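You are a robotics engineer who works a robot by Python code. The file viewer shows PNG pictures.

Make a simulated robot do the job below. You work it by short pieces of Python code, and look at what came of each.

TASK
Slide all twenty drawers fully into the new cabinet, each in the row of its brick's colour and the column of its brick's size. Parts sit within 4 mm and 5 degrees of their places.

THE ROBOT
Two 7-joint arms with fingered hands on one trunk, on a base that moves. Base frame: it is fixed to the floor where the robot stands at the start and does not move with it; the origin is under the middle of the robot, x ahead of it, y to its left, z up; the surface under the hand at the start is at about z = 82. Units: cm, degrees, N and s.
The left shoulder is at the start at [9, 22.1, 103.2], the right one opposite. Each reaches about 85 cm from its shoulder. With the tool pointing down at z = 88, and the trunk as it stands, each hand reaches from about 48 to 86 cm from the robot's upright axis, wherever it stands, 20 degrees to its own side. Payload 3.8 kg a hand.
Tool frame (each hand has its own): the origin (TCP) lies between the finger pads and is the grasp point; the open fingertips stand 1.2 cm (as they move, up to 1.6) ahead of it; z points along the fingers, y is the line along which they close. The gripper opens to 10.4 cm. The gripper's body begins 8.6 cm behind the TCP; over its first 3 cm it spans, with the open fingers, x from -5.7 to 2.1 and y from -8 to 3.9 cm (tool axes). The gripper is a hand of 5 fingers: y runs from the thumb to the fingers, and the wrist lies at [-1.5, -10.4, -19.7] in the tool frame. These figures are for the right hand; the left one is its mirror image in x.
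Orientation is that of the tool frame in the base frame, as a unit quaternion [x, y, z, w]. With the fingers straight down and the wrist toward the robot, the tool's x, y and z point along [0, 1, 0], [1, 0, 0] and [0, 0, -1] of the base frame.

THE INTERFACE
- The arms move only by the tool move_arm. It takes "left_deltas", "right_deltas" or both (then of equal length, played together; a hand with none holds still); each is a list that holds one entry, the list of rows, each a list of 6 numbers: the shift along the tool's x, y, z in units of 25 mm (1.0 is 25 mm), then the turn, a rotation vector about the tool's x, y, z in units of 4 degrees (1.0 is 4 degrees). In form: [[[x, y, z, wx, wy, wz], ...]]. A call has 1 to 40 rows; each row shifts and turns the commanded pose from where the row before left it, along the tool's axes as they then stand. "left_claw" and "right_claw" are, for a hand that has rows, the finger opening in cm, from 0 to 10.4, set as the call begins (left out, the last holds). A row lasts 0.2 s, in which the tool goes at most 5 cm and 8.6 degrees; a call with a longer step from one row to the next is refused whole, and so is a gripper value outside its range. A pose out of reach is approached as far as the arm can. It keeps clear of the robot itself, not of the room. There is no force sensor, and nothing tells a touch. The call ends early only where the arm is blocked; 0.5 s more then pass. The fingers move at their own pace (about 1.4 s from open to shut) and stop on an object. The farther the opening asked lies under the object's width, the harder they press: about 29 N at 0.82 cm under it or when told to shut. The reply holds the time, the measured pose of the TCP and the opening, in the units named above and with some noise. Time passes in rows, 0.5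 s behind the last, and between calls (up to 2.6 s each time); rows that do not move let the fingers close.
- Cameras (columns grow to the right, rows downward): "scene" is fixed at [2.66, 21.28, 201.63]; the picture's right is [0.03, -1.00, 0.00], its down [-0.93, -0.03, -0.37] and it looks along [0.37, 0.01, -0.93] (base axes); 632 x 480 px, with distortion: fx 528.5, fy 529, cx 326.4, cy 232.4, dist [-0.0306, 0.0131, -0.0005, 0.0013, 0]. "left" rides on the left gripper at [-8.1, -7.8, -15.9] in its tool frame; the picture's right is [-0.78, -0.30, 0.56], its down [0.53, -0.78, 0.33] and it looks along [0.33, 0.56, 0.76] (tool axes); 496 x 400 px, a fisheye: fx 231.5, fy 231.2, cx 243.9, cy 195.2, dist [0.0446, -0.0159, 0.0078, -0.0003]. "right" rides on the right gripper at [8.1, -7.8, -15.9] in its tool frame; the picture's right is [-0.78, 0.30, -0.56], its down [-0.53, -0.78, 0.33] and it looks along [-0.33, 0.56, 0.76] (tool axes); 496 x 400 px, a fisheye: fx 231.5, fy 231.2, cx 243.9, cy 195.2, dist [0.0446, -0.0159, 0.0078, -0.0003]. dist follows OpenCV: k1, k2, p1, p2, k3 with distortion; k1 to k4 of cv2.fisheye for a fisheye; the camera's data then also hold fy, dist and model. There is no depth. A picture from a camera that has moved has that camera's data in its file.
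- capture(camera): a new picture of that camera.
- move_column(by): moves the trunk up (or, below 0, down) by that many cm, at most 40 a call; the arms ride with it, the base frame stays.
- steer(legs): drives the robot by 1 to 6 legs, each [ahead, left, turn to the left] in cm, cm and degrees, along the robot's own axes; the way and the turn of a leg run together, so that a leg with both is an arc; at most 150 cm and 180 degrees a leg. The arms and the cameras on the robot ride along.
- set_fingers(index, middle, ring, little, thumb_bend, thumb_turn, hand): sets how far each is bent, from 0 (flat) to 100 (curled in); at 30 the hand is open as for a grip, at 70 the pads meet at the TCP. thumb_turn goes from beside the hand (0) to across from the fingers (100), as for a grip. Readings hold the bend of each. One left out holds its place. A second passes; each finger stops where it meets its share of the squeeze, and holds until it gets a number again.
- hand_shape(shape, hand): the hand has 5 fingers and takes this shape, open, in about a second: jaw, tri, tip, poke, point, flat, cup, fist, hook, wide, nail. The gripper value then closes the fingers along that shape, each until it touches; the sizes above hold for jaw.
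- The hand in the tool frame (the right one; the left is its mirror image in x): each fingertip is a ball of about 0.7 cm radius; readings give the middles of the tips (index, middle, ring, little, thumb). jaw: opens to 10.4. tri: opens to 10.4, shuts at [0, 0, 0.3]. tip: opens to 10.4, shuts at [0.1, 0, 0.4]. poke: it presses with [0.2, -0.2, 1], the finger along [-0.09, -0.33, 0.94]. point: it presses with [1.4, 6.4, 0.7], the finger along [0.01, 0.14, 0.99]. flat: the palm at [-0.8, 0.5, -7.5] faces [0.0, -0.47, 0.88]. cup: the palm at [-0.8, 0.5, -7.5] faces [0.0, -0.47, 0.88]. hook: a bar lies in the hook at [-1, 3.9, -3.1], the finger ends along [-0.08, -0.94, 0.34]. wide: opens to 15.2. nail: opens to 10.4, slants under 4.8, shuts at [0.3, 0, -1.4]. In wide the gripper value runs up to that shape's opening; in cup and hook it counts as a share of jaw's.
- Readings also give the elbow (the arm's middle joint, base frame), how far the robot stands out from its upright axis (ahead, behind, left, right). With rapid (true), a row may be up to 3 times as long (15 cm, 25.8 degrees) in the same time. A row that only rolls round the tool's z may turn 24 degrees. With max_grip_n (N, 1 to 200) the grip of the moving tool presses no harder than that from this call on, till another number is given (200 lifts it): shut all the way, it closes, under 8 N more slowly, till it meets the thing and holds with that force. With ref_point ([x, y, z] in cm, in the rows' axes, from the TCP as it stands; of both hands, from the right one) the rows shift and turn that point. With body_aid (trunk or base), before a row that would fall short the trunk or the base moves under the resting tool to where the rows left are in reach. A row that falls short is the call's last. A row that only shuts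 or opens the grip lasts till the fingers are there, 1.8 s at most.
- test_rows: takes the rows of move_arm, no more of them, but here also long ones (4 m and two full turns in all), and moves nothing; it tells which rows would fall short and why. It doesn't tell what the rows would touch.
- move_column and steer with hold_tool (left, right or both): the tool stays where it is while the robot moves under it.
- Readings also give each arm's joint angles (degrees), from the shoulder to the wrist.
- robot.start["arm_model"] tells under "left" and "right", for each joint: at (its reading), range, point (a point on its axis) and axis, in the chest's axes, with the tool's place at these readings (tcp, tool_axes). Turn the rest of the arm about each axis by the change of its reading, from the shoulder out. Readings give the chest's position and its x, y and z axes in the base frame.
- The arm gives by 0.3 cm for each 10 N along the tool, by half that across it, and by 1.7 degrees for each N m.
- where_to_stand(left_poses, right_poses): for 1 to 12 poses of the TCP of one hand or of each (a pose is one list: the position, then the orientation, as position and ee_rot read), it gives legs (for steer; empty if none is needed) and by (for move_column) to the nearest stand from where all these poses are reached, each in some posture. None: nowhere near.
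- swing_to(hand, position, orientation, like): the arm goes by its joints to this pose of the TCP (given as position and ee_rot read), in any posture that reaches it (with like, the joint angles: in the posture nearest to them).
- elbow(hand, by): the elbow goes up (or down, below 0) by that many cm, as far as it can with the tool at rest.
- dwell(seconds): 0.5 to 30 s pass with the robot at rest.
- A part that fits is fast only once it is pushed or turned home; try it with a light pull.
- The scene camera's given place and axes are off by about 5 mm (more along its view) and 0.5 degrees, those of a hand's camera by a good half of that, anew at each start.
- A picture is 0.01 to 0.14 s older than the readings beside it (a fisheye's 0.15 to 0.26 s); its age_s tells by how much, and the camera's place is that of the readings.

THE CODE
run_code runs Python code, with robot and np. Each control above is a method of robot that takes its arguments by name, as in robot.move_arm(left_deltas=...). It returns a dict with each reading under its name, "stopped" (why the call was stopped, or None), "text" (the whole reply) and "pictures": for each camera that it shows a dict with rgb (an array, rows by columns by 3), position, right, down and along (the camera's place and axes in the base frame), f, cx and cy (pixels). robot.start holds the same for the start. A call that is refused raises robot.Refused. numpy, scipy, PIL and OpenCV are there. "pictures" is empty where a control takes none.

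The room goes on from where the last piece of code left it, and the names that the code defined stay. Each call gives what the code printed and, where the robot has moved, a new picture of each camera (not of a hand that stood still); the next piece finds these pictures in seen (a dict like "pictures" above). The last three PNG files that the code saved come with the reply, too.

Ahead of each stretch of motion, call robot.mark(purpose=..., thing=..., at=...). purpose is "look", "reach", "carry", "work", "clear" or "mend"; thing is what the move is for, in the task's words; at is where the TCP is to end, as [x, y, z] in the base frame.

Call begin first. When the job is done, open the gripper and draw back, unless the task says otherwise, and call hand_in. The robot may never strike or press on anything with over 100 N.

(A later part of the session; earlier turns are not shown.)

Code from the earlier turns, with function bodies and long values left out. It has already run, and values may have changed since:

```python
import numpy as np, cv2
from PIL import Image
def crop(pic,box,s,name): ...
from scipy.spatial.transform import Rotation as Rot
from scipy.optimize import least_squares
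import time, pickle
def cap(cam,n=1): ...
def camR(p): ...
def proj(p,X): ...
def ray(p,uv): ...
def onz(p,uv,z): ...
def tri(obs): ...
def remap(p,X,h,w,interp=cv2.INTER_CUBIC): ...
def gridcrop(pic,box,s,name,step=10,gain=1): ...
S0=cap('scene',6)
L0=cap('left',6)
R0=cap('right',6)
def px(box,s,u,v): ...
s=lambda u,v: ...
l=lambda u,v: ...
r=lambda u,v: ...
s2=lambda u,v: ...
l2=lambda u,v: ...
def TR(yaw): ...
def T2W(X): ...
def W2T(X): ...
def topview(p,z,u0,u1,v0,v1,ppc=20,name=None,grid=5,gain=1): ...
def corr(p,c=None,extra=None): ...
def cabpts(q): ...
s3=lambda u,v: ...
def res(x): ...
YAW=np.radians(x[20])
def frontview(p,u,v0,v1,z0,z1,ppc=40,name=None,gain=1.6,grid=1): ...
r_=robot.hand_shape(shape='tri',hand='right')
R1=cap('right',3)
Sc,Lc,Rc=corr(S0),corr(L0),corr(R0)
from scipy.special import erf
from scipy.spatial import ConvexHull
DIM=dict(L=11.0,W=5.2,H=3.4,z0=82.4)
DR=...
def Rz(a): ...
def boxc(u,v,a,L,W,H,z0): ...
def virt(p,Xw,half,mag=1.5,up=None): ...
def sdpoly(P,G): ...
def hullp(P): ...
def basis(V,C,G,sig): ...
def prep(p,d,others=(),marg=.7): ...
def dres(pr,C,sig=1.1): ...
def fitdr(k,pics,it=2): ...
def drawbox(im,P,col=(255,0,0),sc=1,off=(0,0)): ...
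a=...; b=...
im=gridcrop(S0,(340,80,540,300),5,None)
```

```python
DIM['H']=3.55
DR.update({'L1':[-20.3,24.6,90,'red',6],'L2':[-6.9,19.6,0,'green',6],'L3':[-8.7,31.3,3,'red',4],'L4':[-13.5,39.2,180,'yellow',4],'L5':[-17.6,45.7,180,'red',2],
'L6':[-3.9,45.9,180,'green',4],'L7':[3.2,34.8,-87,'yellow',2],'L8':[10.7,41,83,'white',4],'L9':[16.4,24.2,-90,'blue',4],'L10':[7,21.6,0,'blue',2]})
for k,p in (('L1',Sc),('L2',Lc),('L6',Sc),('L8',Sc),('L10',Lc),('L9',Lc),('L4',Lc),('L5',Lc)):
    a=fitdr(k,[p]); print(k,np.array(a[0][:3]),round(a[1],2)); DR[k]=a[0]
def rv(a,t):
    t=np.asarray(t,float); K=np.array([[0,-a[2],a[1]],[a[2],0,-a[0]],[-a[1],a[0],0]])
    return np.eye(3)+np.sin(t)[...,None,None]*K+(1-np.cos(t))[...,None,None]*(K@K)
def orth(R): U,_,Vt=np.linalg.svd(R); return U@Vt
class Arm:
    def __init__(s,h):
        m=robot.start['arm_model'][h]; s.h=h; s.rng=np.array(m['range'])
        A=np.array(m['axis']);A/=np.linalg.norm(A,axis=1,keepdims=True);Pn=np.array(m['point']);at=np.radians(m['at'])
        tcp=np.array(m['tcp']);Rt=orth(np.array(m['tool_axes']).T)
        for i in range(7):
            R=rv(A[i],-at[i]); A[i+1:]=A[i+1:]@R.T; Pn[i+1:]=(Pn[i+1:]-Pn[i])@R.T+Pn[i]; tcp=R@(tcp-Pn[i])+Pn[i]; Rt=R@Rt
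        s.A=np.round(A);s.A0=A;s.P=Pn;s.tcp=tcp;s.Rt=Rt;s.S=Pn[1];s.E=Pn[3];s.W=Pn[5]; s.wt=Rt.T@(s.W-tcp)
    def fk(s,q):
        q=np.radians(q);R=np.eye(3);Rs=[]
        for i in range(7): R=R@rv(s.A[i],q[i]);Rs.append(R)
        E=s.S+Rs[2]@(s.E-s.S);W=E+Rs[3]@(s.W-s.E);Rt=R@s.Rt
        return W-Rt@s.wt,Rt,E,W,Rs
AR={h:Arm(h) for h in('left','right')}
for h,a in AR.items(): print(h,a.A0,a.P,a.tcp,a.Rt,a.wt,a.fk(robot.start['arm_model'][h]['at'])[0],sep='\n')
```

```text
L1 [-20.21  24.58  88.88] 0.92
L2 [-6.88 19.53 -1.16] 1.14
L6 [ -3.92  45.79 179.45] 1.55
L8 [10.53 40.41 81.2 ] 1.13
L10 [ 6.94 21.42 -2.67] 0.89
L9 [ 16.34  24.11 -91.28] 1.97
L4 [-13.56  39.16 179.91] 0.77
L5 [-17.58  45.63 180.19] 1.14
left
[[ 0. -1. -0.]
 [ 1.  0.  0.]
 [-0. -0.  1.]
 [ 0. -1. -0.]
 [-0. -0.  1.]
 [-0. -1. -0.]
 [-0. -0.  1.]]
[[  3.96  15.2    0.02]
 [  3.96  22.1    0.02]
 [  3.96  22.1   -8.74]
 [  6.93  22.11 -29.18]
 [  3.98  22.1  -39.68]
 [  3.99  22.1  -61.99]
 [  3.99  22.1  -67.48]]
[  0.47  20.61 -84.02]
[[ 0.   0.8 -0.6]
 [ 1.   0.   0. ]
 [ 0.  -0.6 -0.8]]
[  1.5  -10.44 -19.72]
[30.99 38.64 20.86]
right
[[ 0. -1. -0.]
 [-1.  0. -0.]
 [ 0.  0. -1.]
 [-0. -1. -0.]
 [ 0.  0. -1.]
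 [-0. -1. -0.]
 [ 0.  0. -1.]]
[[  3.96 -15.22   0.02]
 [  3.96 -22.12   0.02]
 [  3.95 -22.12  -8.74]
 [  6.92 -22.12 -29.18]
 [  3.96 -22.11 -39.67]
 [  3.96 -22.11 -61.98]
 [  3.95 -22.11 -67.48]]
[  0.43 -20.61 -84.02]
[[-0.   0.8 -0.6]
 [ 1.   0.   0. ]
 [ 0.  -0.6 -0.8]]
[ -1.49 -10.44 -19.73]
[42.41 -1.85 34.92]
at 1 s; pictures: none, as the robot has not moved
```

```python
def wrap(a,c=0): return (a-c+180)%360-180+c
PH=np.radians(np.arange(-180,180,6.))
def ik(s,p,R,ph=PH):
    """p,R in chest frame -> q (4 branches, n,7), E(n,3), W, wrist-axis"""
    sg=1 if s.h=='left' else -1
    W=p+R@s.wt; d=W-s.S; D=np.linalg.norm(d)
    e0=np.array([2.97,0,-29.2]);w0=np.array([-2.96,0,-32.81]); a,b=np.linalg.norm(e0),np.linalg.norm(w0)
    c=(D*D-a*a-b*b)/(2*a*b)
    if abs(c)>1: return None
    q4=np.arccos(c)+np.arctan2(2.97,29.2)+np.arctan2(2.96,32.81)
    R4=rv([0,-1,0],q4); d0=e0+R4@w0; n0=d0/np.linalg.norm(d0); y0=np.array([0,1.,0]); x0=np.cross(y0,n0)
    if x0@e0<0: x0=-x0
    B0=np.c_[n0,x0,np.cross(n0,x0)]
    n=d/D; ref=np.array([0,sg*1.,0]) ; dn=np.array([0,0,-1.]); xx=dn-n*(dn@n)
    xx/=np.linalg.norm(xx); yy=np.cross(n,xx)*sg
    X=np.cos(ph)[:,None]*xx+np.sin(ph)[:,None]*yy
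    B=np.stack([np.broadcast_to(n,X.shape),X,np.cross(n,X)],-1); Rs=B@B0.T
    # Rs=Ry(a)Rx(b)Rz(c)
    b_=np.arcsin(np.clip(-Rs[:,1,2],-1,1)); a_=np.arctan2(Rs[:,0,2],Rs[:,2,2]); c_=np.arctan2(Rs[:,1,0],Rs[:,1,1])
    Rw=np.transpose(Rs@R4,(0,2,1))@(R@s.Rt.T)
    be=np.arccos(np.clip(Rw[:,2,2],-1,1)); al=np.arctan2(Rw[:,1,2],Rw[:,0,2]); ga=np.arctan2(Rw[:,2,1],-Rw[:,2,0])
    Q=[]
    for sb in (0,1):
        A_,B_,C_=(a_,b_,c_) if sb==0 else (a_+np.pi,np.pi-b_,c_+np.pi)
        for wb in (0,1):
            l_,e_,g_=(al,be,ga) if wb==0 else (al+np.pi,-be,ga+np.pi)
            Q.append(np.degrees(np.c_[-A_,sg*B_,sg*C_,np.full_like(A_,q4),sg*l_,-e_,sg*g_]))
    Q=np.array(Q); Q=wrap(Q,s.rng.mean(1))
    return Q,s.S+Rs@e0,W
def marg(s,Q): return np.minimum(Q-s.rng[:,0],s.rng[:,1]-Q)
for h in AR:
    q=np.array(robot.start['arm_model'][h]['at']);p,R,E,W,_=AR[h].fk(q);Q,E2,W2=ik(AR[h],p,R,np.radians(np.arange(-180,180,.5)))
    i=np.unravel_index(np.abs(Q-q).sum(-1).argmin(),Q.shape[:2]);print(q,Q[i],i[0],i[1]*.5-180)
CH=dict(p=np.array([5.15,0,104.28]),R=np.array(robot.start['chest axes']).T)
def chestT(st):
    ub,vb,psi,dz=st; R=Rz(psi); return np.array([ub,vb,0])+R@(CH['p']+[0,0,dz]),R@CH['R']
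ST0=[*W2T([0,0,0])[:2],-np.degrees(YAW),0]; print(ST0)
ROW={'yellow':4,'red':3,'blue':2,'green':1,'white':0}; COL={2:0,3:1,4:2,6:3}
SL=dict(v0=8.15,pv=-5.6,z0=85.85,pz=3.8)
def slot(k): d=DR[k]; return SL['v0']+SL['pv']*COL[d[4]],SL['z0']+SL['pz']*ROW[d[3]]
def graspD(h,case,th,a=1.7,zg=2.1):
    """tool pose in the drawer frame (origin: front face, bottom centre; +x to the back)"""
    t=np.radians(th); z=np.array([np.sin(t),0,-np.cos(t)]); idx=np.array([np.cos(t),0,np.sin(t)])*(1 if case=='A' else -1)
    x=idx*(1 if h=='right' else -1); y=np.cross(z,x); return np.array([a,0,zg]),np.c_[x,y,z]
def drT(k):
    d=DR[k];R=Rz(d[2]); return np.array([d[0],d[1],DIM['z0']])-R[:,0]*DIM['L']/2,R
def comp(A,B): return A[0]+A[1]@B[0],A[1]@B[1]
def inv(A): return -A[1].T@A[0],A[1].T
def slotT(k,depth): v,z=slot(k); return np.array([depth-DIM['L'],v,z]),np.eye(3)
HS=np.array([[8.4,-8.4,-16.7,2.4],[5,-9,-17.5,1.5],[-1.5,-10.4,-19.7,6],[-1.5,-7.1,-15.3,4.3],[-1.5,-3.5,-11.5,4],[-0.3,0,-8.5,2.7],[-3.3,0,-8.5,2.6],[0,-4.5,-7,2.2],[-4,1.5,-4.5,1.4],[-2.5,1.8,-3.8,1.2],[0,4,-5,2]])
def sdbox(P,lo,hi):
    d=np.maximum(np.array(lo)-P,P-np.array(hi)); return np.linalg.norm(np.maximum(d,0),axis=-1)+np.minimum(d.max(-1),0)
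def env(P):
    return np.minimum.reduce([sdbox(P,[0,-11.9,80],[11.6,13.5,107.2]),28-P[...,0],sdbox(P,[7,-90,134],[30,90,200]),sdbox(P,[-28,-49,70],[28,50,86])])
def handsph(h,T):
    P=HS[:,:3]*([1,1,1] if h=='right' else [-1,1,1]); return P@T[1].T+T[0],HS[:,3]
def handclr(h,T):
    P,r=handsph(h,T); c=np.minimum.reduce([sdbox(P,[0,-11.9,80],[11.6,13.5,107.2]),28-P[...,0],sdbox(P,[7,-90,134],[30,90,200])]); return (c-r).min()
def armscore(h,T,st):
    C=chestT(st); p,R=comp(inv(C),T); o=ik(AR[h],p,R)
    if o is None: return None
    Q,E,W=o; m=marg(AR[h],Q); m[...,3]=np.minimum(m[...,3],Q[...,3]-22); m=m.min(-1)
    Ew=E@C[1].T+C[0]; Ww=C[1]@W+C[0]
    cl=env(Ew)-7
    for t in (.3,.5,.7): cl=np.minimum(cl,env(Ew*(1-t)+Ww*t)-3.5)
    sg=1 if h=='left' else -1
    for t,r_ in ((0,7),(.5,3.5),(1,6)):
        Pc=E*(1-t)+W*t; cl=np.minimum(cl,sdbox(Pc,[-12,-15,-40],[15,15,12])-r_); cl=np.minimum(cl,sdbox(Pc,[-12,-11,12],[15,11,45])-r_)
    return np.minimum(m,cl[None]*8),Q,Ew
def best(h,T,st):
    o=armscore(h,T,st); return -99 if o is None else o[0].max()
for k in DR:
    print(k,DR[k][3:],end=' | ')
    for h in ('right','left'):
        for case in 'AB':
            print(h[0]+case,end=':')
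            for th in (0,12,25):
                G=graspD(h,case,th); c1=handclr(h,comp(drT(k),G))
                dep=max([d for d in np.arange(0,9,.25) if handclr(h,comp(slotT(k,d),G))>.6]+[-1])
                print('%4.1f/%3.1f'%(min(c1,9),dep),end=' ')
    print()
```

```text
[ 39.71 107.77  24.17 104.93 109.26 -94.65  21.55] [ 39.62 107.65  24.34 104.98 109.17 -94.74  21.61] 2 54.0
[ 145.17    5.19  -66.47   49.06 -104.64  108.91 -138.19] [ 145.11    5.25  -66.43   49.18 -104.67  108.93 -138.15] 1 100.5
[np.float64(-59.94271836260526), np.float64(-12.132616781572716), np.float64(-15.986605870270479), 0]
R1 ['white', 2] | rA: 4.6/6.0  3.3/7.5  3.5/8.8 rB: 9.0/1.0  9.0/4.2  9.0/5.5 lA: 9.0/-1.0  9.0/1.5  9.0/5.5 lB: 6.4/2.8  4.1/4.2  3.3/5.5 
R2 ['yellow', 3] | rA:-0.9/6.8 -5.0/7.8 -5.9/8.8 rB: 7.1/3.2  6.4/4.5  5.8/6.5 lA: 7.1/6.8  6.4/7.8  5.8/8.8 lB:-0.4/3.2 -2.0/4.5 -6.0/6.5 
R3 ['green', 2] | rA: 8.9/6.0  9.0/7.5  9.0/8.8 rB: 8.1/2.8  9.0/4.2  9.0/5.5 lA: 4.8/-1.0  8.5/3.0  9.0/8.8 lB: 9.0/2.8  9.0/4.2  9.0/5.5 
R4 ['green', 3] | rA: 1.3/-1.0  2.1/3.0 -1.9/8.8 rB:-5.3/2.8 -1.2/4.2 -2.9/5.5 lA:-4.2/-1.0 -4.3/3.0 -1.5/8.8 lB: 1.3/2.8 -0.3/4.2 -3.3/5.5 
R5 ['white', 6] | rA: 2.8/-1.0  2.8/1.5  2.8/5.5 rB:-7.6/2.8 -7.5/4.2 -7.4/5.5 lA:-7.6/6.0 -7.5/7.5 -7.4/8.8 lB: 2.8/1.0  2.8/4.2  2.8/5.5 
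R6 ['yellow', 6] | rA: 9.0/6.8  9.0/7.8  9.0/8.8 rB: 3.4/3.2  3.4/4.5  3.4/6.5 lA: 3.4/6.8  3.4/7.8  3.4/8.8 lB: 9.0/3.2  9.0/4.5  9.0/6.5 
R7 ['blue', 6] | rA: 6.0/6.0  2.0/7.8 -2.1/8.8 rB: 2.7/2.8 -0.6/4.2 -3.6/5.5 lA: 6.0/6.0  1.9/7.5 -2.2/8.8 lB: 2.7/2.8 -0.6/4.2 -3.5/5.5 
R8 ['red', 3] | rA: 9.0/6.2  9.0/7.5  9.0/8.8 rB: 9.0/2.8  9.0/4.2  9.0/5.5 lA: 9.0/6.2  9.0/7.5  9.0/8.8 lB: 9.0/2.8  9.0/4.2  8.7/5.5 
R9 ['blue', 3] | rA: 9.0/6.0  9.0/7.5  9.0/8.8 rB: 9.0/2.8  8.6/4.2  7.1/5.5 lA: 9.0/6.0  7.4/7.5  6.8/8.8 lB: 9.0/2.8  9.0/4.2  9.0/5.5 
R10 ['white', 3] | rA: 9.0/-1.0  9.0/1.5  9.0/5.5 rB: 9.0/1.0  9.0/4.2  9.0/5.5 lA: 9.0/-1.0  9.0/1.5  9.0/5.5 lB: 9.0/1.0  9.0/4.2  9.0/5.5 
L1 ['red', 6] | rA: 9.0/6.2  9.0/7.8  9.0/8.8 rB: 7.1/2.8  4.9/4.2  4.0/5.5 lA: 5.4/6.2  4.1/7.5  4.1/8.8 lB: 9.0/2.8  9.0/4.2  9.0/5.5 
L2 ['green', 6] | rA: 9.0/-1.0  9.0/3.0  9.0/8.8 rB: 3.4/2.8  7.5/4.2  9.0/5.5 lA: 0.1/6.0  3.7/7.5  7.9/8.8 lB: 6.7/2.8  7.6/4.2  8.7/5.5 
L3 ['red', 4] | rA: 9.0/6.2  9.0/7.5  9.0/8.8 rB: 6.7/2.8  9.0/4.2  9.0/5.5 lA: 7.9/6.2  9.0/7.5  9.0/8.8 lB: 9.0/2.8  9.0/4.2  9.0/5.5 
L4 ['yellow', 4] | rA: 9.0/6.8  9.0/7.8  9.0/8.8 rB: 9.0/3.2  9.0/4.5  9.0/6.5 lA: 9.0/6.8  9.0/7.8  9.0/8.8 lB: 9.0/3.2  9.0/4.5  9.0/6.5 
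L5 ['red', 2] | rA: 9.0/6.2  9.0/7.5  9.0/8.8 rB: 9.0/2.8  9.0/4.2  9.0/5.5 lA: 9.0/6.2  9.0/7.5  9.0/8.8 lB: 9.0/2.8  9.0/4.2  9.0/5.5 
L6 ['green', 4] | rA: 9.0/-1.0  9.0/3.0  9.0/8.8 rB: 9.0/2.8  9.0/4.2  9.0/5.5 lA: 9.0/-1.0  9.0/3.0  9.0/8.8 lB: 9.0/2.8  9.0/4.2  9.0/5.5 
L7 ['yellow', 2] | rA: 8.7/6.8  8.9/7.8  9.0/8.8 rB: 9.0/3.2  9.0/4.5  9.0/6.5 lA: 9.0/6.8  9.0/7.8  9.0/8.8 lB: 8.5/3.2  8.8/4.5  9.0/6.5 
L8 ['white', 4] | rA: 9.0/-1.0  9.0/1.5  9.0/5.5 rB: 1.5/1.2  2.2/4.2  2.8/5.5 lA: 2.0/-1.0  2.6/1.5  3.3/5.5 lB: 9.0/1.0  9.0/4.2  7.6/5.5 
L9 ['blue', 4] | rA:-4.9/6.0 -4.9/7.5 -5.0/8.8 rB: 5.6/2.8  5.6/4.2  5.5/5.5 lA: 3.8/6.0  5.6/7.5  5.5/8.8 lB:-4.8/2.8 -4.9/4.2 -5.0/5.5 
L10 ['blue', 2] | rA: 2.1/6.0  2.2/7.5  2.2/8.8 rB:-8.4/2.8 -6.0/4.2 -1.7/5.5 lA:-7.2/6.0 -3.1/7.5 -2.7/8.8 lB: 2.1/2.8  2.2/4.2  2.2/5.5
at 1 s; pictures: none, as the robot has not moved
```

```python
def onu(p,uv,u):
    d=ray(p,uv)@TR(YAW);c=W2T(p['position']); return c+d*((u-c[0])/d[:,0])[:,None]
for u in (-27,-25,-22): print(u,onu(Sc,[(203,379),(310,355),(348,331),(230,348),(181,369)],u))
opts={'R1':['rB','lA'],'R2':['rB','lA'],'R3':['rA','lB'],'R4':['rA'],'R5':['rA'],'R6':['rA'],'R7':['rA'],'R8':['rB','lA','rA'],'R9':['rA','lA','rB'],'R10':['rA','lA','rB'],
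'L1':['rA','lB'],'L2':['rA','lA','lB'],'L3':['rA','lA','lB'],'L4':['lA','rA'],'L5':['lA','rA'],'L6':['lA'],'L7':['lA'],'L8':['rA','lB','lA'],'L9':['lA'],'L10':['rA','lB']}
HN={'r':'right','l':'left'}
def score(k,o,th,st):
    h=HN[o[0]];G=graspD(h,o[1],th)
    a=best(h,comp(drT(k),G),st)
    if a<0: return a
    return min(a,best(h,comp(slotT(k,-1),G),st),best(h,comp(slotT(k,10),G),st))
import itertools
t=time.time()
STS=[(-57,vb,psi,dz) for vb in range(-40,41,10) for psi in (-30,-15,0,15,30) for dz in (0,12,24)]
SC={}
for k in DR:
    for o in opts[k]:
        th={'R4':17,'R7':8}.get(k,25)
        sc=np.array([score(k,o,th,st) for st in STS]); SC[k,o]=sc
        i=np.argsort(-sc)[:4]; print(k,o,(sc>10).sum(),[(STS[j][1:],int(sc[j])) for j in i])
    if time.time()-t>100: break
print(time.time()-t)
```

```text
-27 [[-27.    40.18  37.25]
 [-27.     7.07  31.88]
 [-27.    -4.4   57.59]
 [-27.    25.4   74.08]
 [-27.    40.3   62.5 ]]
-25 [[-25.    42.8   24.07]
 [-25.     7.03  18.27]
 [-25.    -5.36  46.04]
 [-25.    26.83  63.85]
 [-25.    42.92  51.34]]
-22 [[-22.    46.73   4.3 ]
 [-22.     6.97  -2.15]
 [-22.    -6.81  28.72]
 [-22.    28.98  48.51]
 [-22.    46.86  34.61]]
R1 rB 48 [((40, -15, 24), 43), ((40, 0, 24), 38), ((40, -15, 12), 36), ((40, -30, 0), 35)]
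R1 lA 37 [((-40, 30, 24), 31), ((-30, 30, 24), 29), ((-20, 30, 12), 25), ((-20, 15, 24), 23)]
R2 rB 74 [((40, -15, 12), 44), ((40, -15, 24), 43), ((30, -30, 24), 40), ((30, -30, 12), 39)]
R2 lA 37 [((-40, 30, 24), 31), ((-40, 30, 12), 30), ((-30, 30, 12), 28), ((-30, 30, 24), 27)]
R3 rA 26 [((10, 0, 12), 20), ((20, 0, 12), 19), ((20, -15, 12), 19), ((20, -15, 0), 19)]
R3 lB 32 [((-40, -15, 24), 32), ((-40, 0, 24), 31), ((-40, 0, 12), 31), ((-30, 0, 0), 30)]
R4 rA 4 [((-10, 30, 12), 12), ((-10, 30, 0), 12), ((-20, 30, 12), 10), ((0, 30, 0), 10)]
R5 rA 19 [((-10, 15, 12), 19), ((-20, 30, 24), 18), ((-10, 15, 24), 18), ((-20, 30, 12), 17)]
R6 rA 20 [((0, 0, 24), 20), ((-10, 15, 24), 17), ((0, -15, 12), 16), ((0, 0, 12), 16)]
R7 rA 2 [((-30, 30, 12), 10), ((-20, 30, 12), 10), ((-20, 30, 0), 7), ((-30, 30, 0), 3)]
R8 rB 63 [((-20, 15, 24), 35), ((-10, 0, 24), 33), ((0, -15, 24), 33), ((0, -15, 12), 33)]
R8 lA 19 [((-40, 15, 24), 24), ((-30, 15, 24), 21), ((-40, 30, 0), 21), ((-40, 15, 12), 21)]
R8 rA 11 [((0, 15, 12), 17), ((-10, 30, 24), 17), ((0, 15, 24), 16), ((-10, 15, 24), 14)]
R9 rA 16 [((0, 15, 24), 18), ((0, 15, 12), 17), ((-10, 30, 24), 16), ((-10, 30, 12), 15)]
R9 lA 14 [((-40, 15, 0), 22), ((-40, 15, 12), 21), ((-40, 0, 24), 16), ((-30, 15, 0), 16)]
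R9 rB 53 [((10, -15, 24), 24), ((30, 0, 0), 23), ((20, -15, 12), 21), ((0, -15, 24), 20)]
R10 rA 16 [((0, 15, 12), 19), ((-10, 30, 24), 19), ((-10, 30, 12), 17), ((0, 15, 0), 16)]
R10 lA 10 [((-40, 0, 24), 25), ((-40, 15, 0), 21), ((-40, -15, 24), 19), ((-40, 15, 12), 18)]
R10 rB 48 [((10, 0, 24), 26), ((0, -15, 24), 24), ((0, 0, 24), 24), ((-20, 30, 12), 21)]
L1 rA 30 [((40, -30, 24), 30), ((30, -30, 24), 30), ((20, -30, 24), 26), ((10, -15, 24), 22)]
L1 lB 43 [((-40, 15, 24), 37), ((-30, 30, 24), 36), ((-40, 30, 12), 36), ((-40, 30, 24), 33)]
L2 rA 19 [((40, -30, 0), 23), ((40, -15, 0), 23), ((40, -30, 24), 22), ((40, -30, 12), 21)]
L2 lA 30 [((-40, 30, 12), 28), ((-40, 30, 24), 26), ((-40, 30, 0), 26), ((-30, 15, 12), 23)]
L2 lB 54 [((-30, 30, 0), 37), ((-10, 15, 24), 37), ((-30, 15, 24), 35), ((-20, 15, 24), 34)]
L3 rA 9 [((40, -15, 0), 21), ((40, -15, 12), 18), ((40, -15, 24), 17), ((40, 0, 0), 16)]
L3 lA 36 [((-40, 30, 12), 28), ((-40, 30, 24), 26), ((-30, 30, 24), 24), ((-20, 15, 12), 24)]
L3 lB 47 [((-20, 30, 12), 34), ((0, 15, 12), 33), ((-10, 15, 0), 32), ((0, 15, 24), 32)]
L4 lA 10 [((0, -15, 24), 18), ((0, -15, 12), 15), ((0, -30, 24), 15), ((10, -30, 24), 14)]
L4 rA 11 [((40, -15, 12), 22), ((40, 0, 0), 20), ((40, -15, 0), 19), ((30, 0, 0), 16)]
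L5 lA 18 [((10, -15, 24), 19), ((0, 0, 12), 18), ((10, -15, 12), 17), ((20, -30, 24), 17)]
L5 rA 12 [((40, -15, 12), 19), ((40, -15, 24), 16), ((30, 0, 24), 14), ((40, -15, 0), 13)]
L6 lA 5 [((10, -30, 12), 15), ((20, -30, 24), 14), ((20, -30, 12), 13), ((10, -15, 12), 13)]
L7 lA 23 [((0, 0, 24), 20), ((-10, 15, 12), 20), ((10, -15, 24), 17), ((10, -15, 12), 16)]
L8 rA 18 [((40, 0, 24), 26), ((40, -15, 12), 24), ((30, 0, 24), 22), ((40, -15, 24), 22)]
L8 lB 55 [((30, -30, 24), 43), ((20, -15, 24), 39), ((20, -15, 12), 36), ((10, 0, 24), 35)]
L8 lA 6 [((10, -30, 12), 17), ((0, -30, 12), 13), ((20, -30, 12), 13), ((10, -30, 0), 13)]
L9 lA 15 [((0, -15, 24), 18), ((0, -15, 12), 17), ((10, -30, 24), 16), ((0, -30, 24), 16)]
L10 rA 15 [((40, -15, 24), 23), ((40, -15, 12), 19), ((40, -15, 0), 16), ((10, 15, 12), 15)]
L10 lB 65 [((40, -30, 24), 41), ((30, -15, 24), 36), ((40, -30, 12), 36), ((40, -30, 0), 36)]
4.934298753738403
at 1 s; pictures: none, as the robot has not moved
```

```python
def planeof(p,uvs):
    d=ray(p,uvs); n=np.linalg.svd(d)[2][-1]; return n@TR(YAW),W2T(p['position'])
n1,c1=planeof(Sc,[(0,64),(150,32),(300,2)]); n2,c2=planeof(Rc,[(368,0),(401,40),(431,97),(451,134)])
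for v in (0,-40): print('shelf edge u,z',np.linalg.solve([[n1[0],n1[2]],[n2[0],n2[2]]],[n1@c1-n1[1]*v,n2@c2-n2[1]*v]))
def slerpT(A,B,t):
    r=Rot.from_matrix(A[1].T@B[1]).as_rotvec(); return A[0]*(1-t)+B[0]*t,A[1]@Rot.from_rotvec(r*t).as_matrix()
def carrypath(k,h,G,turn=None,n=14):
    d=DR[k];A=comp(drT(k),G);B=comp(slotT(k,-1.5),G); a0=wrap(d[2])
    if turn is not None: a0=turn
    P=[A,(A[0]+[0,0,5],A[1])]
    for t in np.linspace(0,1,n)[1:]:
        p=P[1][0]*(1-t)+B[0]*t; p[0]=min(p[0],P[1][0][0]*(1-t)**2+B[0][0]*(1-(1-t)**2)) ; P.append((p,Rz(a0*(1-t))@G[1]))
    return P+[comp(slotT(k,3),G),comp(slotT(k,10),G)]
def pathscore(h,P,st,q0=None,ret=False):
    """widest continuous path through (branch, swivel)"""
    prev=None;hist=[]
    for T in P:
        o=armscore(h,T,st)
        if o is None: return (-99,None) if ret else -99
        m=o[0].ravel();Q=o[1].reshape(-1,7); ok=np.where(m>-5)[0]
        if len(ok)==0: return (-9,None) if ret else -9
        m=m[ok];Q=Q[ok]
        if prev is None:
            val=m if q0 is None else np.where(np.abs(Q-q0).max(1)<15,m,-50); bp=None
        else:
            D=np.abs(Q[:,None]-prev[1][None]).max(-1); W=np.where(D<32,prev[0][None]-D*.002,-50); bp=W.argmax(1); val=np.minimum(m,W.max(1))+m*1e-4
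        prev=(val,Q);hist.append((Q,bp))
    i=prev[0].argmax()
    if not ret: return prev[0][i]
    qs=[];sc=prev[0][i]
    for Q,bp in hist[::-1]:
        qs.append(Q[i]); i=bp[i] if bp is not None else 0
    return sc,np.array(qs[::-1])
t=time.time()
STS=[(-57,vb,psi,dz) for vb in range(-20,21,10) for psi in (-15,0,15,30) for dz in (10,18,26)]
J=[('R6','A',None),('R3','A',None),('R5','A',None),('R9','A',180),('R10','A',180),('R8','A',-90),('R8','A',270),('R8','B',None),('R1','B',None)]
M=np.array([[pathscore('right',carrypath(k,'right',graspD('right',c,25),tn),st) for k,c,tn in J] for st in STS])
for i in np.argsort(-M[:,:5].min(1))[:12]: print(STS[i],M[i].round())
print(M.max(0),time.time()-t)
i=np.argmax(M[:,:5].min(1))
for k,c,tn in J[:1]+J[3:4]: print(pathscore('right',carrypath(k,'right',graspD('right',c,25),tn),STS[i],ret=True)[1].round()[::2])
print(robot.test_rows(right_deltas=[[[0,0,8,0,0,0],[0,0,4,0,0,20]]]))
```

```text
shelf edge u,z [  5.71 142.83]
shelf edge u,z [  6.35 142.51]
(-57, -20, 0, 10) [-0. -9. -0. -9. -9. -9. -9. 21.  8.]
(-57, -20, 0, 18) [  1.  -9.  -4.  -9.  -9. -99. -99.  21.   5.]
(-57, -20, 30, 10) [ -9.  -3.   1.  -9.  -9.   5. -50.  -4.  -9.]
(-57, -10, 15, 10) [ -3.   1.   3.  -9.  -9.   5. -50.  -2.  -9.]
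(-57, 0, 15, 10) [-9. -5. -3. -9. -9.  4. -9. -9. -9.]
(-57, -10, 30, 18) [-9. -3. -1. -9. -9.  9. -9. -9. -9.]
(-57, -10, 30, 10) [-9. -9. -9. -9. -9. -0. -9. -9. -9.]
(-57, 0, 30, 10) [-9. -9. -9. -9. -9.  2. -9. -9. -9.]
(-57, 0, 30, 18) [-9. -9. -4. -9. -9.  2. -9. -9. -9.]
(-57, 0, 15, 18) [ -9.   1. -50.  -9. -50.  10.  -9.  -4.  -9.]
(-57, -10, 30, 26) [ -4. -50.  -3. -50. -50.  15. -50.  -2.  -1.]
(-57, -10, 15, 18) [ -2.   1.  -2.  -2. -50.  11. -50.   1.  -5.]
[11.57  6.45 12.83 -1.99 -3.78 15.4  -9.   26.83 18.6 ] 6.237558603286743
[[  93.   53.  -90.   92. -112.   37. -124.]
 [ 108.   56. -101.  106. -119.   44. -101.]
 [ 131.   48. -122.  120. -129.   54.  -61.]
 [ 143.   31. -128.  125. -120.   65.  -34.]
 [ 148.   16. -122.  122. -104.   76.  -18.]
 [ 144.    5. -113.  112.  -93.   90.   -9.]
 [ 142.   -6. -107.   97.  -83.  102.   -2.]
 [ 135.  -18. -102.   77.  -81.  115.    4.]
 [ 124.  -23. -101.   47. -102.  114.  -20.]]
Traceback (most recent call last):
  File "code14", line 42, in <module>
    for k,c,tn in J[:1]+J[3:4]: print(pathscore('right',carrypath(k,'right',graspD('right',c,25),tn),STS[i],ret=True)[1].round()[::2])
                                      ^^^^^^^^^^^^^^^^^^^^^^^^^^^^^^^^^^^^^^^^^^^^^^^^^^^^^^^^^^^^^^^^^^^^^^^^^^^^^^^^^^^^^^^^
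AttributeError: 'NoneType' object has no attribute 'round'
at 1 s; pictures: none, as the robot has not moved
```

```python
def env(P):
    return np.minimum.reduce([sdbox(P,[0,-11.9,80],[11.6,13.5,107.2]),28-P[...,0],sdbox(P,[5,-90,138],[30,90,200]),sdbox(P,[-28,-49,70],[28,50,86])])
print(robot.test_rows(right_deltas=[[[0,0,8,0,0,0],[0,0,4,0,0,20]]])['text'])
t=time.time()
STS=[(-56 if psi==0 else -58 if abs(psi)==15 else -60,vb,psi,dz) for vb in range(-50,51,10) for psi in (-45,-30,-15,0,15,30,45) for dz in (0,12,24)]
RES={}
def evalk(k):
    for o in ('rA','rB','lA','lB'):
        h=HN[o[0]]
        for th in {'R4':(17,),'R7':(10,)}.get(k,(25,) if o[1]=='A' else (20,)):
            G=graspD(h,o[1],th)
            if handclr(h,comp(drT(k),G))<-.5: continue
            a0=wrap(DR[k][2]); turns=[a0] if abs(a0)<45 else [a0,a0-360*np.sign(a0)]
            sc=np.array([score(k,o,th,st) for st in STS])
            for tn in turns:
                P=carrypath(k,h,G,tn,n=max(8,int(abs(tn)/13)))
                RES[k,o,int(round(tn))]=np.array([pathscore(h,P,st) if s_>5 else min(s_,0) for st,s_ in zip(STS,sc)])
for k in DR:
    evalk(k)
    for kk,sc in RES.items():
        if kk[0]==k and sc.max()>5:
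            i=np.argsort(-sc)[:4]; print(kk,(sc>12).sum(),[(STS[j][1:],int(sc[j])) for j in i])
print(time.time()-t)
```

```text
-45, 0), 6), ((-40, -45, 0), 5), ((-40, -30, 0), 3)]
('R7', 'lA', -180) 0 [((-50, -45, 0), 6), ((-50, -45, 12), 2), ((-50, -30, 12), 0), ((-40, -45, 12), 0)]
('R7', 'lB', 180) 0 [((-50, -45, 24), 10), ((-50, -45, 12), 2), ((-50, -45, 0), 0), ((-50, -30, 12), -49)]
('R7', 'lB', -180) 2 [((-40, -45, 12), 16), ((-50, -45, 24), 15), ((-50, -45, 12), 10), ((-50, -30, 0), 7)]
('R8', 'rA', -91) 5 [((-20, 30, 24), 14), ((-10, 15, 24), 14), ((-10, 30, 24), 13), ((-20, 45, 24), 13)]
('R8', 'rB', -91) 43 [((20, -15, 0), 32), ((0, -15, 24), 28), ((20, -15, 24), 27), ((20, -15, 12), 27)]
('R8', 'rB', 269) 4 [((10, 0, 24), 13), ((-20, 15, 24), 13), ((20, 0, 24), 12), ((-10, 0, 24), 12)]
('R8', 'lA', -91) 16 [((-50, 30, 0), 26), ((-50, 30, 12), 26), ((-50, 15, 24), 25), ((-50, 15, 0), 20)]
('R8', 'lA', 269) 1 [((-50, -15, 12), 13), ((-50, -45, 24), 11), ((-50, -30, 24), 10), ((10, -45, 24), 8)]
('R8', 'lB', -91) 19 [((-40, -15, 12), 20), ((-50, -15, 24), 20), ((-40, -45, 24), 20), ((-30, -30, 24), 18)]
('R8', 'lB', 269) 0 [((-50, -30, 24), 10), ((-40, -30, 24), 1), ((-40, -45, 24), 1), ((-40, -15, 24), 0)]
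('R9', 'rA', -178) 8 [((0, 15, 24), 16), ((-10, 30, 24), 16), ((-20, 45, 24), 14), ((-20, 30, 24), 14)]
('R9', 'rB', -178) 34 [((10, -15, 24), 22), ((30, 30, 24), 21), ((30, 45, 12), 19), ((0, -15, 24), 19)]
('R9', 'rB', 182) 21 [((30, 30, 24), 20), ((30, 15, 24), 19), ((30, 30, 12), 17), ((30, 15, 12), 16)]
('R9', 'lA', -178) 14 [((-50, 15, 0), 23), ((-50, -45, 24), 23), ((-50, 15, 12), 22), ((-50, -30, 24), 22)]
('R9', 'lA', 182) 5 [((-50, -30, 24), 18), ((-50, -45, 24), 16), ((-50, -30, 12), 15), ((-50, -15, 12), 14)]
('R9', 'lB', -178) 13 [((-30, -30, 24), 17), ((-40, -30, 24), 17), ((-40, 0, 24), 17), ((-30, -45, 24), 17)]
('R9', 'lB', 182) 0 [((-50, 0, 24), 11), ((-40, 0, 24), 8), ((-50, -15, 24), 8), ((-40, -15, 24), 3)]
('R10', 'rA', -180) 7 [((-10, 45, 24), 16), ((-10, 30, 24), 15), ((-10, 15, 12), 14), ((-20, 45, 24), 14)]
('R10', 'rB', -180) 25 [((0, -15, 24), 23), ((10, -15, 24), 19), ((20, -15, 0), 19), ((-10, 0, 24), 18)]
('R10', 'rB', 180) 19 [((20, 30, 24), 20), ((-10, 0, 24), 17), ((20, 45, 24), 17), ((10, 15, 24), 16)]
('R10', 'lA', -180) 15 [((-50, -30, 24), 26), ((-50, 0, 24), 23), ((-50, 15, 12), 23), ((-50, -15, 24), 22)]
('R10', 'lA', 180) 6 [((-40, -45, 24), 19), ((-50, -45, 12), 18), ((-50, -45, 24), 16), ((-20, -15, 24), 14)]
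('R10', 'lB', -180) 5 [((-30, -45, 24), 18), ((-40, -15, 24), 16), ((-30, -30, 24), 14), ((-40, -45, 12), 14)]
('R10', 'lB', 180) 0 [((-40, -30, 24), 6), ((-40, -15, 24), 5), ((-50, 0, 12), 4), ((-50, 0, 0), 3)]
('L1', 'rA', 89) 22 [((40, -30, 24), 26), ((30, -30, 24), 24), ((50, 45, 24), 24), ((50, -30, 12), 22)]
('L1', 'rA', -271) 3 [((50, 45, 24), 21), ((50, 30, 24), 16), ((50, 15, 24), 12), ((50, 0, 24), 11)]
('L1', 'rB', 89) 45 [((30, -15, 24), 35), ((40, 0, 24), 32), ((30, -15, 12), 32), ((30, 0, 24), 31)]
('L1', 'rB', -271) 0 [((40, 0, 24), 5), ((40, 45, 24), 3), ((40, 15, 24), 2), ((40, 30, 24), 1)]
('L1', 'lA', 89) 15 [((-40, 15, 24), 17), ((-10, 0, 24), 17), ((0, -15, 24), 17), ((-30, 15, 24), 16)]
('L1', 'lB', 89) 43 [((-50, 0, 24), 36), ((-40, 15, 24), 34), ((-50, 15, 12), 32), ((-50, -15, 24), 31)]
('L1', 'lB', -271) 12 [((-40, -30, 24), 24), ((-50, -30, 24), 20), ((-50, -15, 24), 19), ((-40, -45, 24), 17)]
('L2', 'rA', -1) 19 [((50, -15, 12), 21), ((40, -30, 0), 21), ((40, -15, 12), 21), ((40, -30, 12), 21)]
('L2', 'rB', -1) 34 [((20, -15, 24), 39), ((20, -15, 0), 31), ((30, -15, 12), 31), ((20, -15, 12), 30)]
('L2', 'lA', -1) 28 [((-50, 30, 12), 32), ((-50, 30, 0), 30), ((-50, 15, 24), 27), ((-40, 30, 12), 26)]
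('L2', 'lB', -1) 47 [((-20, 15, 24), 38), ((-30, 15, 0), 33), ((-10, 15, 24), 33), ((-30, 15, 12), 32)]
('L3', 'rA', 3) 9 [((50, -30, 0), 22), ((50, -30, 12), 20), ((50, -30, 24), 20), ((50, -15, 24), 20)]
('L3', 'rB', 3) 25 [((30, -15, 24), 34), ((30, -15, 0), 30), ((30, -15, 12), 28), ((20, -15, 0), 28)]
('L3', 'lA', 3) 26 [((-40, 30, 12), 29), ((-50, 15, 12), 25), ((-40, 30, 0), 24), ((-30, 30, 12), 20)]
('L3', 'lB', 3) 29 [((-10, 15, 0), 33), ((-20, 15, 0), 33), ((-20, 15, 24), 32), ((-10, 15, 24), 32)]
('L4', 'rA', 180) 14 [((50, 45, 24), 23), ((50, -15, 12), 21), ((50, 45, 12), 21), ((50, -15, 0), 18)]
('L4', 'rA', -180) 3 [((50, 45, 24), 17), ((50, 30, 24), 16), ((50, 15, 12), 12), ((40, 0, 24), 8)]
('L4', 'rB', 180) 5 [((40, 15, 24), 17), ((40, 45, 24), 14), ((30, 15, 24), 13), ((40, 0, 24), 13)]
('L4', 'rB', -180) 0 [((50, 0, 24), 7), ((40, 0, 0), 5), ((40, 0, 24), 4), ((50, 15, 24), 2)]
('L4', 'lA', 180) 5 [((0, -15, 24), 14), ((0, 0, 24), 14), ((10, -15, 24), 13), ((20, -30, 24), 13)]
('L4', 'lB', 180) 25 [((0, 15, 24), 21), ((-30, 0, 0), 20), ((-30, -15, 0), 19), ((-10, 15, 24), 18)]
('L4', 'lB', -180) 11 [((10, 0, 24), 16), ((-30, -15, 24), 15), ((0, 0, 24), 14), ((10, -15, 24), 14)]
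('L5', 'rA', -180) 2 [((50, -15, 24), 13), ((20, 15, 24), 12), ((30, 0, 24), 11), ((10, 30, 12), 9)]
('L5', 'rA', 180) 4 [((50, -15, 24), 16), ((50, -15, 0), 15), ((40, -15, 0), 12), ((40, -15, 24), 12)]
('L5', 'rB', 180) 8 [((50, 0, 24), 18), ((50, 15, 24), 18), ((40, 15, 24), 17), ((50, 30, 24), 17)]
('L5', 'lA', 180) 10 [((0, 0, 24), 15), ((10, -15, 24), 15), ((20, -15, 24), 15), ((30, -45, 24), 14)]
('L5', 'lB', -180) 21 [((-20, -30, 24), 21), ((-20, -15, 24), 20), ((-20, -45, 24), 19), ((20, 0, 24), 16)]
('L5', 'lB', 180) 32 [((-30, 0, 12), 25), ((-30, 0, 0), 25), ((-20, 15, 12), 23), ((-30, -15, 12), 22)]
('L6', 'rA', 179) 8 [((50, 30, 24), 23), ((50, 45, 12), 19), ((50, 45, 24), 19), ((50, 15, 24), 19)]
('L6', 'rA', -181) 5 [((50, 45, 24), 18), ((50, 45, 12), 17), ((40, 45, 24), 15), ((50, 30, 24), 15)]
('L6', 'rB', 179) 1 [((40, 30, 24), 14), ((40, 45, 12), 11), ((50, 15, 24), 9), ((30, 45, 24), 8)]
('L6', 'rB', -181) 0 [((50, 15, 24), 9), ((40, 30, 24), 5), ((50, 15, 0), 2), ((40, 45, 24), 1)]
('L6', 'lA', 179) 3 [((20, -45, 24), 14), ((20, -30, 24), 14), ((20, -30, 12), 12), ((10, -15, 12), 9)]
('L6', 'lB', 179) 13 [((10, 0, 24), 20), ((20, -15, 24), 18), ((30, -30, 24), 17), ((30, -15, 24), 17)]
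('L6', 'lB', -181) 8 [((10, 0, 24), 16), ((0, -15, 24), 16), ((10, -15, 24), 15), ((10, -30, 24), 14)]
('L7', 'rA', -87) 0 [((50, 45, 0), 8), ((50, 45, 24), 4), ((50, 30, 24), 3), ((50, 45, 12), 1)]
('L7', 'rA', 273) 0 [((50, 45, 24), 7), ((50, 30, 24), 3), ((50, 30, 12), 2), ((50, 45, 12), 0)]
('L7', 'rB', -87) 9 [((50, -15, 12), 26), ((50, -15, 24), 25), ((50, 0, 24), 15), ((30, 0, 0), 14)]
('L7', 'rB', 273) 5 [((40, 0, 24), 14), ((40, 15, 24), 14), ((50, 0, 24), 12), ((30, 15, 24), 12)]
('L7', 'lA', -87) 1 [((-10, 15, 0), 12), ((0, 15, 0), 7), ((10, 0, 12), 4), ((30, -30, 12), 2)]
('L7', 'lA', 273) 5 [((0, 0, 24), 14), ((20, -30, 24), 13), ((0, -15, 24), 12), ((30, -45, 24), 12)]
('L7', 'lB', -87) 14 [((50, -45, 12), 25), ((50, -45, 24), 23), ((50, -30, 12), 22), ((40, -30, 12), 21)]
('L8', 'rA', 81) 19 [((50, -15, 24), 26), ((50, -15, 12), 24), ((50, 45, 24), 22), ((50, 0, 24), 22)]
('L8', 'rA', -279) 3 [((50, 45, 12), 18), ((50, 30, 12), 14), ((50, 30, 24), 12), ((40, 45, 12), 9)]
('L8', 'rB', 81) 1 [((40, 45, 12), 13), ((30, 45, 12), 11), ((30, 45, 0), 5), ((40, 45, 0), 5)]
('L8', 'lB', 81) 40 [((40, -45, 24), 31), ((30, -30, 24), 30), ((0, 15, 12), 28), ((0, 15, 0), 27)]
('L8', 'lB', -279) 9 [((0, -15, 24), 16), ((0, 0, 24), 16), ((-10, -15, 24), 15), ((-10, 0, 24), 15)]
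('L9', 'rB', -91) 11 [((40, 15, 24), 20), ((40, 30, 24), 19), ((40, 0, 0), 18), ((40, 45, 24), 18)]
('L9', 'rB', 269) 8 [((40, 45, 24), 16), ((40, 45, 12), 15), ((20, 30, 24), 14), ((40, 0, 24), 13)]
('L9', 'lA', -91) 0 [((10, -15, 0), 5), ((10, -15, 12), 2), ((20, -30, 0), 2), ((10, -45, 24), 2)]
('L9', 'lA', 269) 4 [((0, -15, 24), 16), ((0, -45, 24), 14), ((0, -30, 24), 14), ((10, -45, 24), 13)]
('L10', 'rA', -3) 18 [((50, -15, 24), 23), ((50, -15, 12), 22), ((40, -15, 24), 21), ((40, -15, 12), 20)]
('L10', 'lB', -3) 73 [((50, -45, 24), 46), ((40, -30, 24), 42), ((50, -45, 0), 40), ((50, -45, 12), 39)]
104.90832185745239
at 1 s; pictures: scene
```

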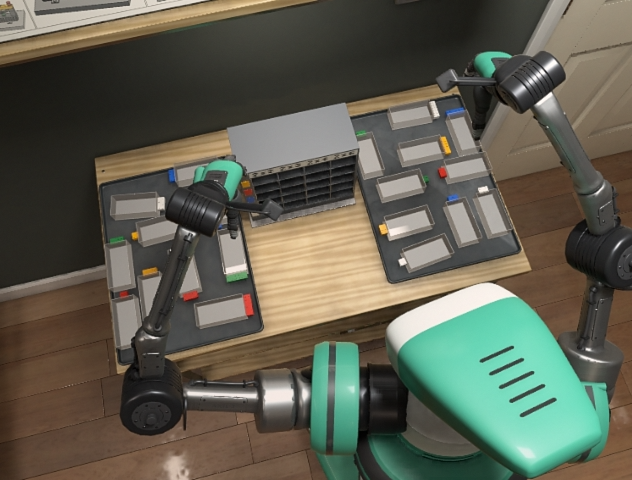

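```python
print(robot.test_rows(right_deltas=[[[0,0,8,0,0,0],[0,0,4,0,0,20]]]))
print(robot.test_rows(right_deltas=[[[0,0,-8,0,0,0]]]))
for kk,sc in RES.items():
    if kk[0] in('R1','R2','R3','R4','R5','R6','R7') and sc.max()>8:
        i=np.argsort(-sc)[:4]; print(kk,(sc>12).sum(),[(STS[j][1:],int(sc[j])) for j in i])
for z in (130,150,170,190):
    print(z,robot.where_to_stand(right_poses=[[110,-22,z,*Rot.from_matrix(np.array([[0,.6,.8],[1,0,0],[0,.8,-.6]])).as_quat()]]))
```

```text
{'stopped': None, 'text': 'every row is in reach\nright fingertips at the last pose, as now bent (base frame): [[57.5, -7.4, 95.6], [55.9, -7.8, 95.5], [53.1, -1.5, 100.9], [52.0, -1.6, 101.5], [54.7, 4.0, 95.7]]', 'every row is in reach': '', 'right fingertips at the last pose, as now bent (base frame)': [[57.5, -7.4, 95.6], [55.9, -7.8, 95.5], [53.1, -1.5, 100.9], [52.0, -1.6, 101.5], [54.7, 4.0, 95.7]], 'pictures': {}}
{'stopped': None, 'text': 'right hand would fall short: row 1 (row 1: the arm is stretched; short by 15.5 cm and 0.0 degrees; the last pose is in reach with the trunk moved by 30.0 cm; with body_aid the robot looks for a place from which the rows are in reach)\nright fingertips at the last pose, as now bent (base frame): [[61.6, -1.0, 145.6], [61.7, -2.7, 145.5], [55.0, -4.3, 150.9], [54.9, -5.4, 151.5], [49.9, -1.8, 145.7]]', 'right hand would fall short': 'row 1 (row 1: the arm is stretched; short by 15.5 cm and 0.0 degrees; the last pose is in reach with the trunk moved by 30.0 cm; with body_aid the robot looks for a place from which the rows are in reach)', 'right fingertips at the last pose, as now bent (base frame)': [[61.6, -1.0, 145.6], [61.7, -2.7, 145.5], [55.0, -4.3, 150.9], [54.9, -5.4, 151.5], [49.9, -1.8, 145.7]], 'pictures': {}}
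('R1', 'rA', -83) 22 [((50, 0, 24), 22), ((40, -15, 24), 19), ((50, 15, 24), 19), ((30, -15, 24), 18)]
('R1', 'rA', 277) 1 [((40, 0, 24), 13), ((30, -15, 24), 11), ((30, 0, 24), 10), ((30, 15, 24), 6)]
('R1', 'rB', -83) 48 [((50, 0, 24), 41), ((50, 15, 24), 38), ((40, -15, 24), 34), ((40, 15, 24), 34)]
('R1', 'rB', 277) 13 [((30, 45, 24), 22), ((40, 15, 12), 20), ((40, 45, 24), 18), ((40, 30, 12), 18)]
('R1', 'lA', -83) 32 [((-30, 30, 24), 25), ((-50, 30, 0), 22), ((-50, -45, 24), 22), ((-50, 15, 24), 20)]
('R1', 'lA', 277) 3 [((-50, -45, 24), 18), ((-50, -30, 24), 15), ((10, -45, 24), 12), ((20, -45, 24), 11)]
('R1', 'lB', -83) 51 [((-30, 0, 24), 37), ((-30, 15, 12), 34), ((-20, 0, 24), 32), ((-20, 15, 12), 30)]
('R2', 'rB', -87) 72 [((40, -15, 24), 40), ((40, -15, 12), 36), ((40, 0, 24), 33), ((30, -15, 24), 32)]
('R2', 'rB', 273) 13 [((40, 30, 24), 20), ((30, 45, 24), 19), ((40, 45, 24), 18), ((30, 30, 24), 17)]
('R2', 'lA', -87) 40 [((-50, 30, 12), 33), ((-50, 30, 24), 33), ((-40, 30, 12), 30), ((-40, 30, 24), 28)]
('R2', 'lA', 273) 4 [((-50, -45, 24), 20), ((-50, -15, 24), 17), ((-50, -30, 24), 17), ((-50, -15, 12), 12)]
('R3', 'rA', -269) 11 [((10, 15, 24), 16), ((20, 0, 24), 16), ((0, 30, 24), 16), ((10, 0, 24), 16)]
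('R3', 'rB', 91) 16 [((-40, 45, 12), 27), ((-30, 30, 12), 23), ((-30, 45, 12), 21), ((-40, 45, 24), 20)]
('R3', 'rB', -269) 0 [((-20, 45, 24), 11), ((-30, 45, 24), 11), ((-10, 30, 24), 8), ((-20, 30, 24), 6)]
('R3', 'lA', 91) 6 [((-50, -45, 12), 20), ((-50, -45, 0), 16), ((-50, -30, 24), 15), ((-40, -45, 24), 15)]
('R3', 'lA', -269) 5 [((-50, -45, 12), 20), ((-40, -45, 12), 17), ((-50, -30, 12), 14), ((-50, -30, 24), 13)]
('R3', 'lB', 91) 7 [((-40, 0, 24), 19), ((-30, 15, 0), 17), ((-30, 0, 24), 16), ((-30, 15, 12), 16)]
('R3', 'lB', -269) 14 [((-20, -15, 24), 17), ((-30, -45, 24), 16), ((-30, 0, 24), 16), ((-40, 0, 24), 16)]
('R4', 'rA', -179) 1 [((-20, 45, 12), 12), ((-10, 45, 12), 7), ((-30, 45, 12), 4), ((-10, 45, 0), 3)]
('R5', 'rA', 89) 0 [((-30, 30, 0), 9), ((-20, 15, 0), 9), ((-30, 45, 0), 3), ((-30, 30, 12), 2)]
('R5', 'rA', -271) 4 [((-10, 30, 24), 14), ((-10, 15, 24), 14), ((-10, 45, 24), 13), ((-20, 45, 24), 12)]
('R5', 'lB', 89) 10 [((-50, -15, 24), 26), ((-50, -30, 24), 25), ((-50, -45, 24), 25), ((-40, -30, 24), 17)]
('R5', 'lB', -271) 10 [((-50, -45, 12), 22), ((-40, -30, 24), 16), ((-50, -45, 24), 16), ((-50, -30, 24), 16)]
('R6', 'rA', 90) 0 [((0, -15, 0), 8), ((-10, 0, 12), 8), ((-20, 15, 12), 7), ((0, 0, 0), 6)]
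('R6', 'rA', -270) 3 [((0, 0, 24), 14), ((0, 15, 24), 12), ((-30, 45, 24), 12), ((-10, 30, 24), 11)]
('R6', 'rB', 90) 2 [((-40, 45, 12), 15), ((-50, 45, 12), 14), ((-30, 45, 12), 9), ((-50, 45, 0), 9)]
('R6', 'lB', 90) 13 [((-50, 15, 12), 26), ((-50, 15, 24), 18), ((-50, 0, 0), 17), ((-50, 0, 24), 17)]
('R6', 'lB', -270) 2 [((-50, -45, 24), 16), ((-40, 0, 24), 13), ((-50, 0, 24), 11), ((-50, -30, 12), 11)]
('R7', 'rA', -180) 0 [((-30, 45, 12), 11), ((-40, 45, 12), 6), ((-30, 45, 0), 0), ((-30, 30, 0), 0)]
('R7', 'rB', 180) 1 [((-30, 45, 24), 15), ((-20, 45, 0), 9), ((-40, 45, 24), 9), ((-20, 45, 24), 9)]
('R7', 'rB', -180) 1 [((-30, 30, 12), 12), ((-40, 45, 12), 11), ((-40, 45, 24), 9), ((-40, 45, 0), 9)]
('R7', 'lA', 180) 0 [((-50, -30, 0), 8), ((-50, -45, 0), 6), ((-40, -45, 0), 5), ((-40, -30, 0), 3)]
('R7', 'lB', 180) 0 [((-50, -45, 24), 10), ((-50, -45, 12), 2), ((-50, -45, 0), 0), ((-50, -30, 12), -49)]
('R7', 'lB', -180) 2 [((-40, -45, 12), 16), ((-50, -45, 24), 15), ((-50, -45, 12), 10), ((-50, -30, 0), 7)]
130 {'stopped': None, 'text': 'legs: [[67.5, -52.5, 0.0], [0.0, 0.0, 30.0]]\nby: 10.0', 'legs': [[67.5, -52.5, 0.0], [0.0, 0.0, 30.0]], 'by': 10.0, 'pictures': {}}
150 {'stopped': None, 'text': 'legs: [[60.0, -52.5, 0.0], [0.0, 0.0, 60.0]]\nby: 20.0', 'legs': [[60.0, -52.5, 0.0], [0.0, 0.0, 60.0]], 'by': 20.0, 'pictures': {}}
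170 {'stopped': None, 'text': 'legs: [[60.0, -52.5, 0.0], [0.0, 0.0, 90.0]]\nby: 30.0', 'legs': [[60.0, -52.5, 0.0], [0.0, 0.0, 90.0]], 'by': 30.0, 'pictures': {}}
190 {'stopped': None, 'text': 'legs: None\nby: None', 'legs': None, 'by': None, 'pictures': {}}
at 1 s; pictures: scene
```

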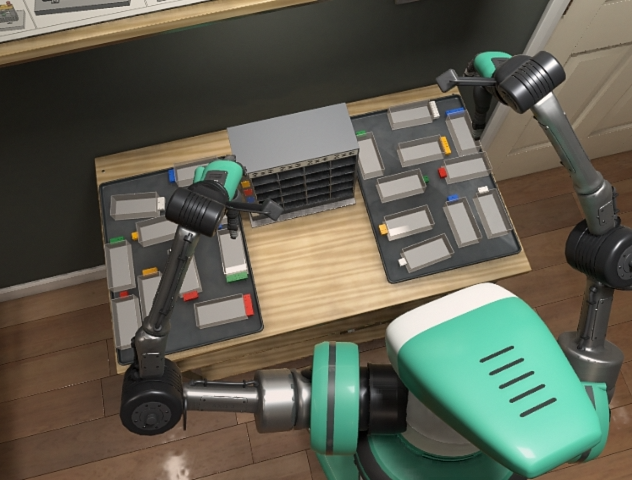

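```python
LOG=[]
def keep(r):
    global LAST
    LAST={k:v for k,v in r.items() if k!='pictures'}; LOG.append(LAST); return r
robot.mark(purpose='reach',thing='drawer',at=[55.8,-1.9,125.8])
r_=keep(robot.move_column(by=24,hold_tool='both')); print(r_['text'])
S2=cap('scene',4);L2=cap('left',4);R2=cap('right',4)
for p in (L2,R2): print(p['position'],p['right'].tolist(),p['along'].tolist())
```

```text
time_s: 5.1
left_position: [41.0, 38.79, 115.58]
left_ee_rot: [0.707, 0.707, -0.001, 0.0]
left_width: 10.37
left_shape: jaw
left_bend: [30.0, 30.0, 30.0, 30.0, 30.0, 97.0]
left_fingertips: [[-0.72, 5.79, 0.27], [1.08, 5.93, 0.43], [2.81, 5.99, 0.06], [4.3, 5.77, -1.96], [-0.01, -5.88, 0.16]]
left_joint angles: [6.9, 56.3, 23.6, 124.1, 59.8, -96.1, 16.5]
left_elbow: [6.02, 47.22, 114.3]
right_position: [55.8, -1.86, 125.7]
right_ee_rot: [0.707, 0.707, 0.0, 0.0]
right_width: 10.2
right_shape: tri
right_bend: [31.0, 30.0, 95.0, 96.0, 30.0, 97.0]
right_fingertips: [[0.79, 5.79, 0.31], [-0.97, 5.92, 0.42], [-2.54, -0.69, -5.48], [-3.71, -0.89, -6.07], [0.02, -5.97, 0.17]]
right_joint angles: [104.3, 21.9, -80.0, 83.5, -112.1, 88.1, -120.0]
right_elbow: [29.15, -30.3, 136.11]
trunk travel left (down, up): [-36.5, 9.1]
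robot x, y, heading: [0.3, 0.19, 0.1]
stands out: [63.4, 31.6, 54.5, 37.4]
chest position: [-2.22, 0.06, 129.29]
chest axes: [[0.9997, 0.0, -0.0245], [0.0, 1.0, -0.0001], [0.0245, 0.0001, 0.9997]]
[ 32.98  30.57 131.38] [-0.2972, -0.7766, -0.5556] [0.5546, 0.3332, -0.7625]
[ 47.9    6.22 141.79] [0.2972, -0.7765, 0.5555] [0.5539, -0.3338, -0.7628]
at 5 s; pictures: scene
```

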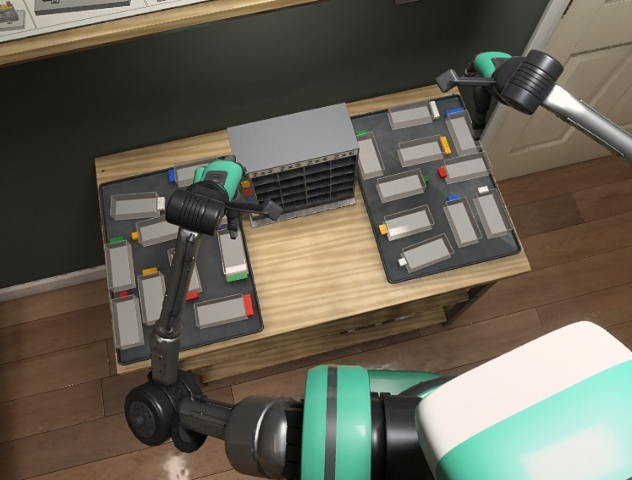

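```python
gridcrop(S2,(320,250,540,380),6,'a.png',gain=2)
gridcrop(R2,(0,250,260,400),5,'b.png',gain=1.6)
gridcrop(L2,(300,200,496,400),5,'c.png',gain=1.6)
print(W2T(onz(corr(S2),[(444,331),(452,329)],0)))
```

```text
[[-25.94 -44.76   0.  ]
 [-25.96 -47.97   0.  ]]
at 5 s; pictures: a.png, b.png, c.png
```

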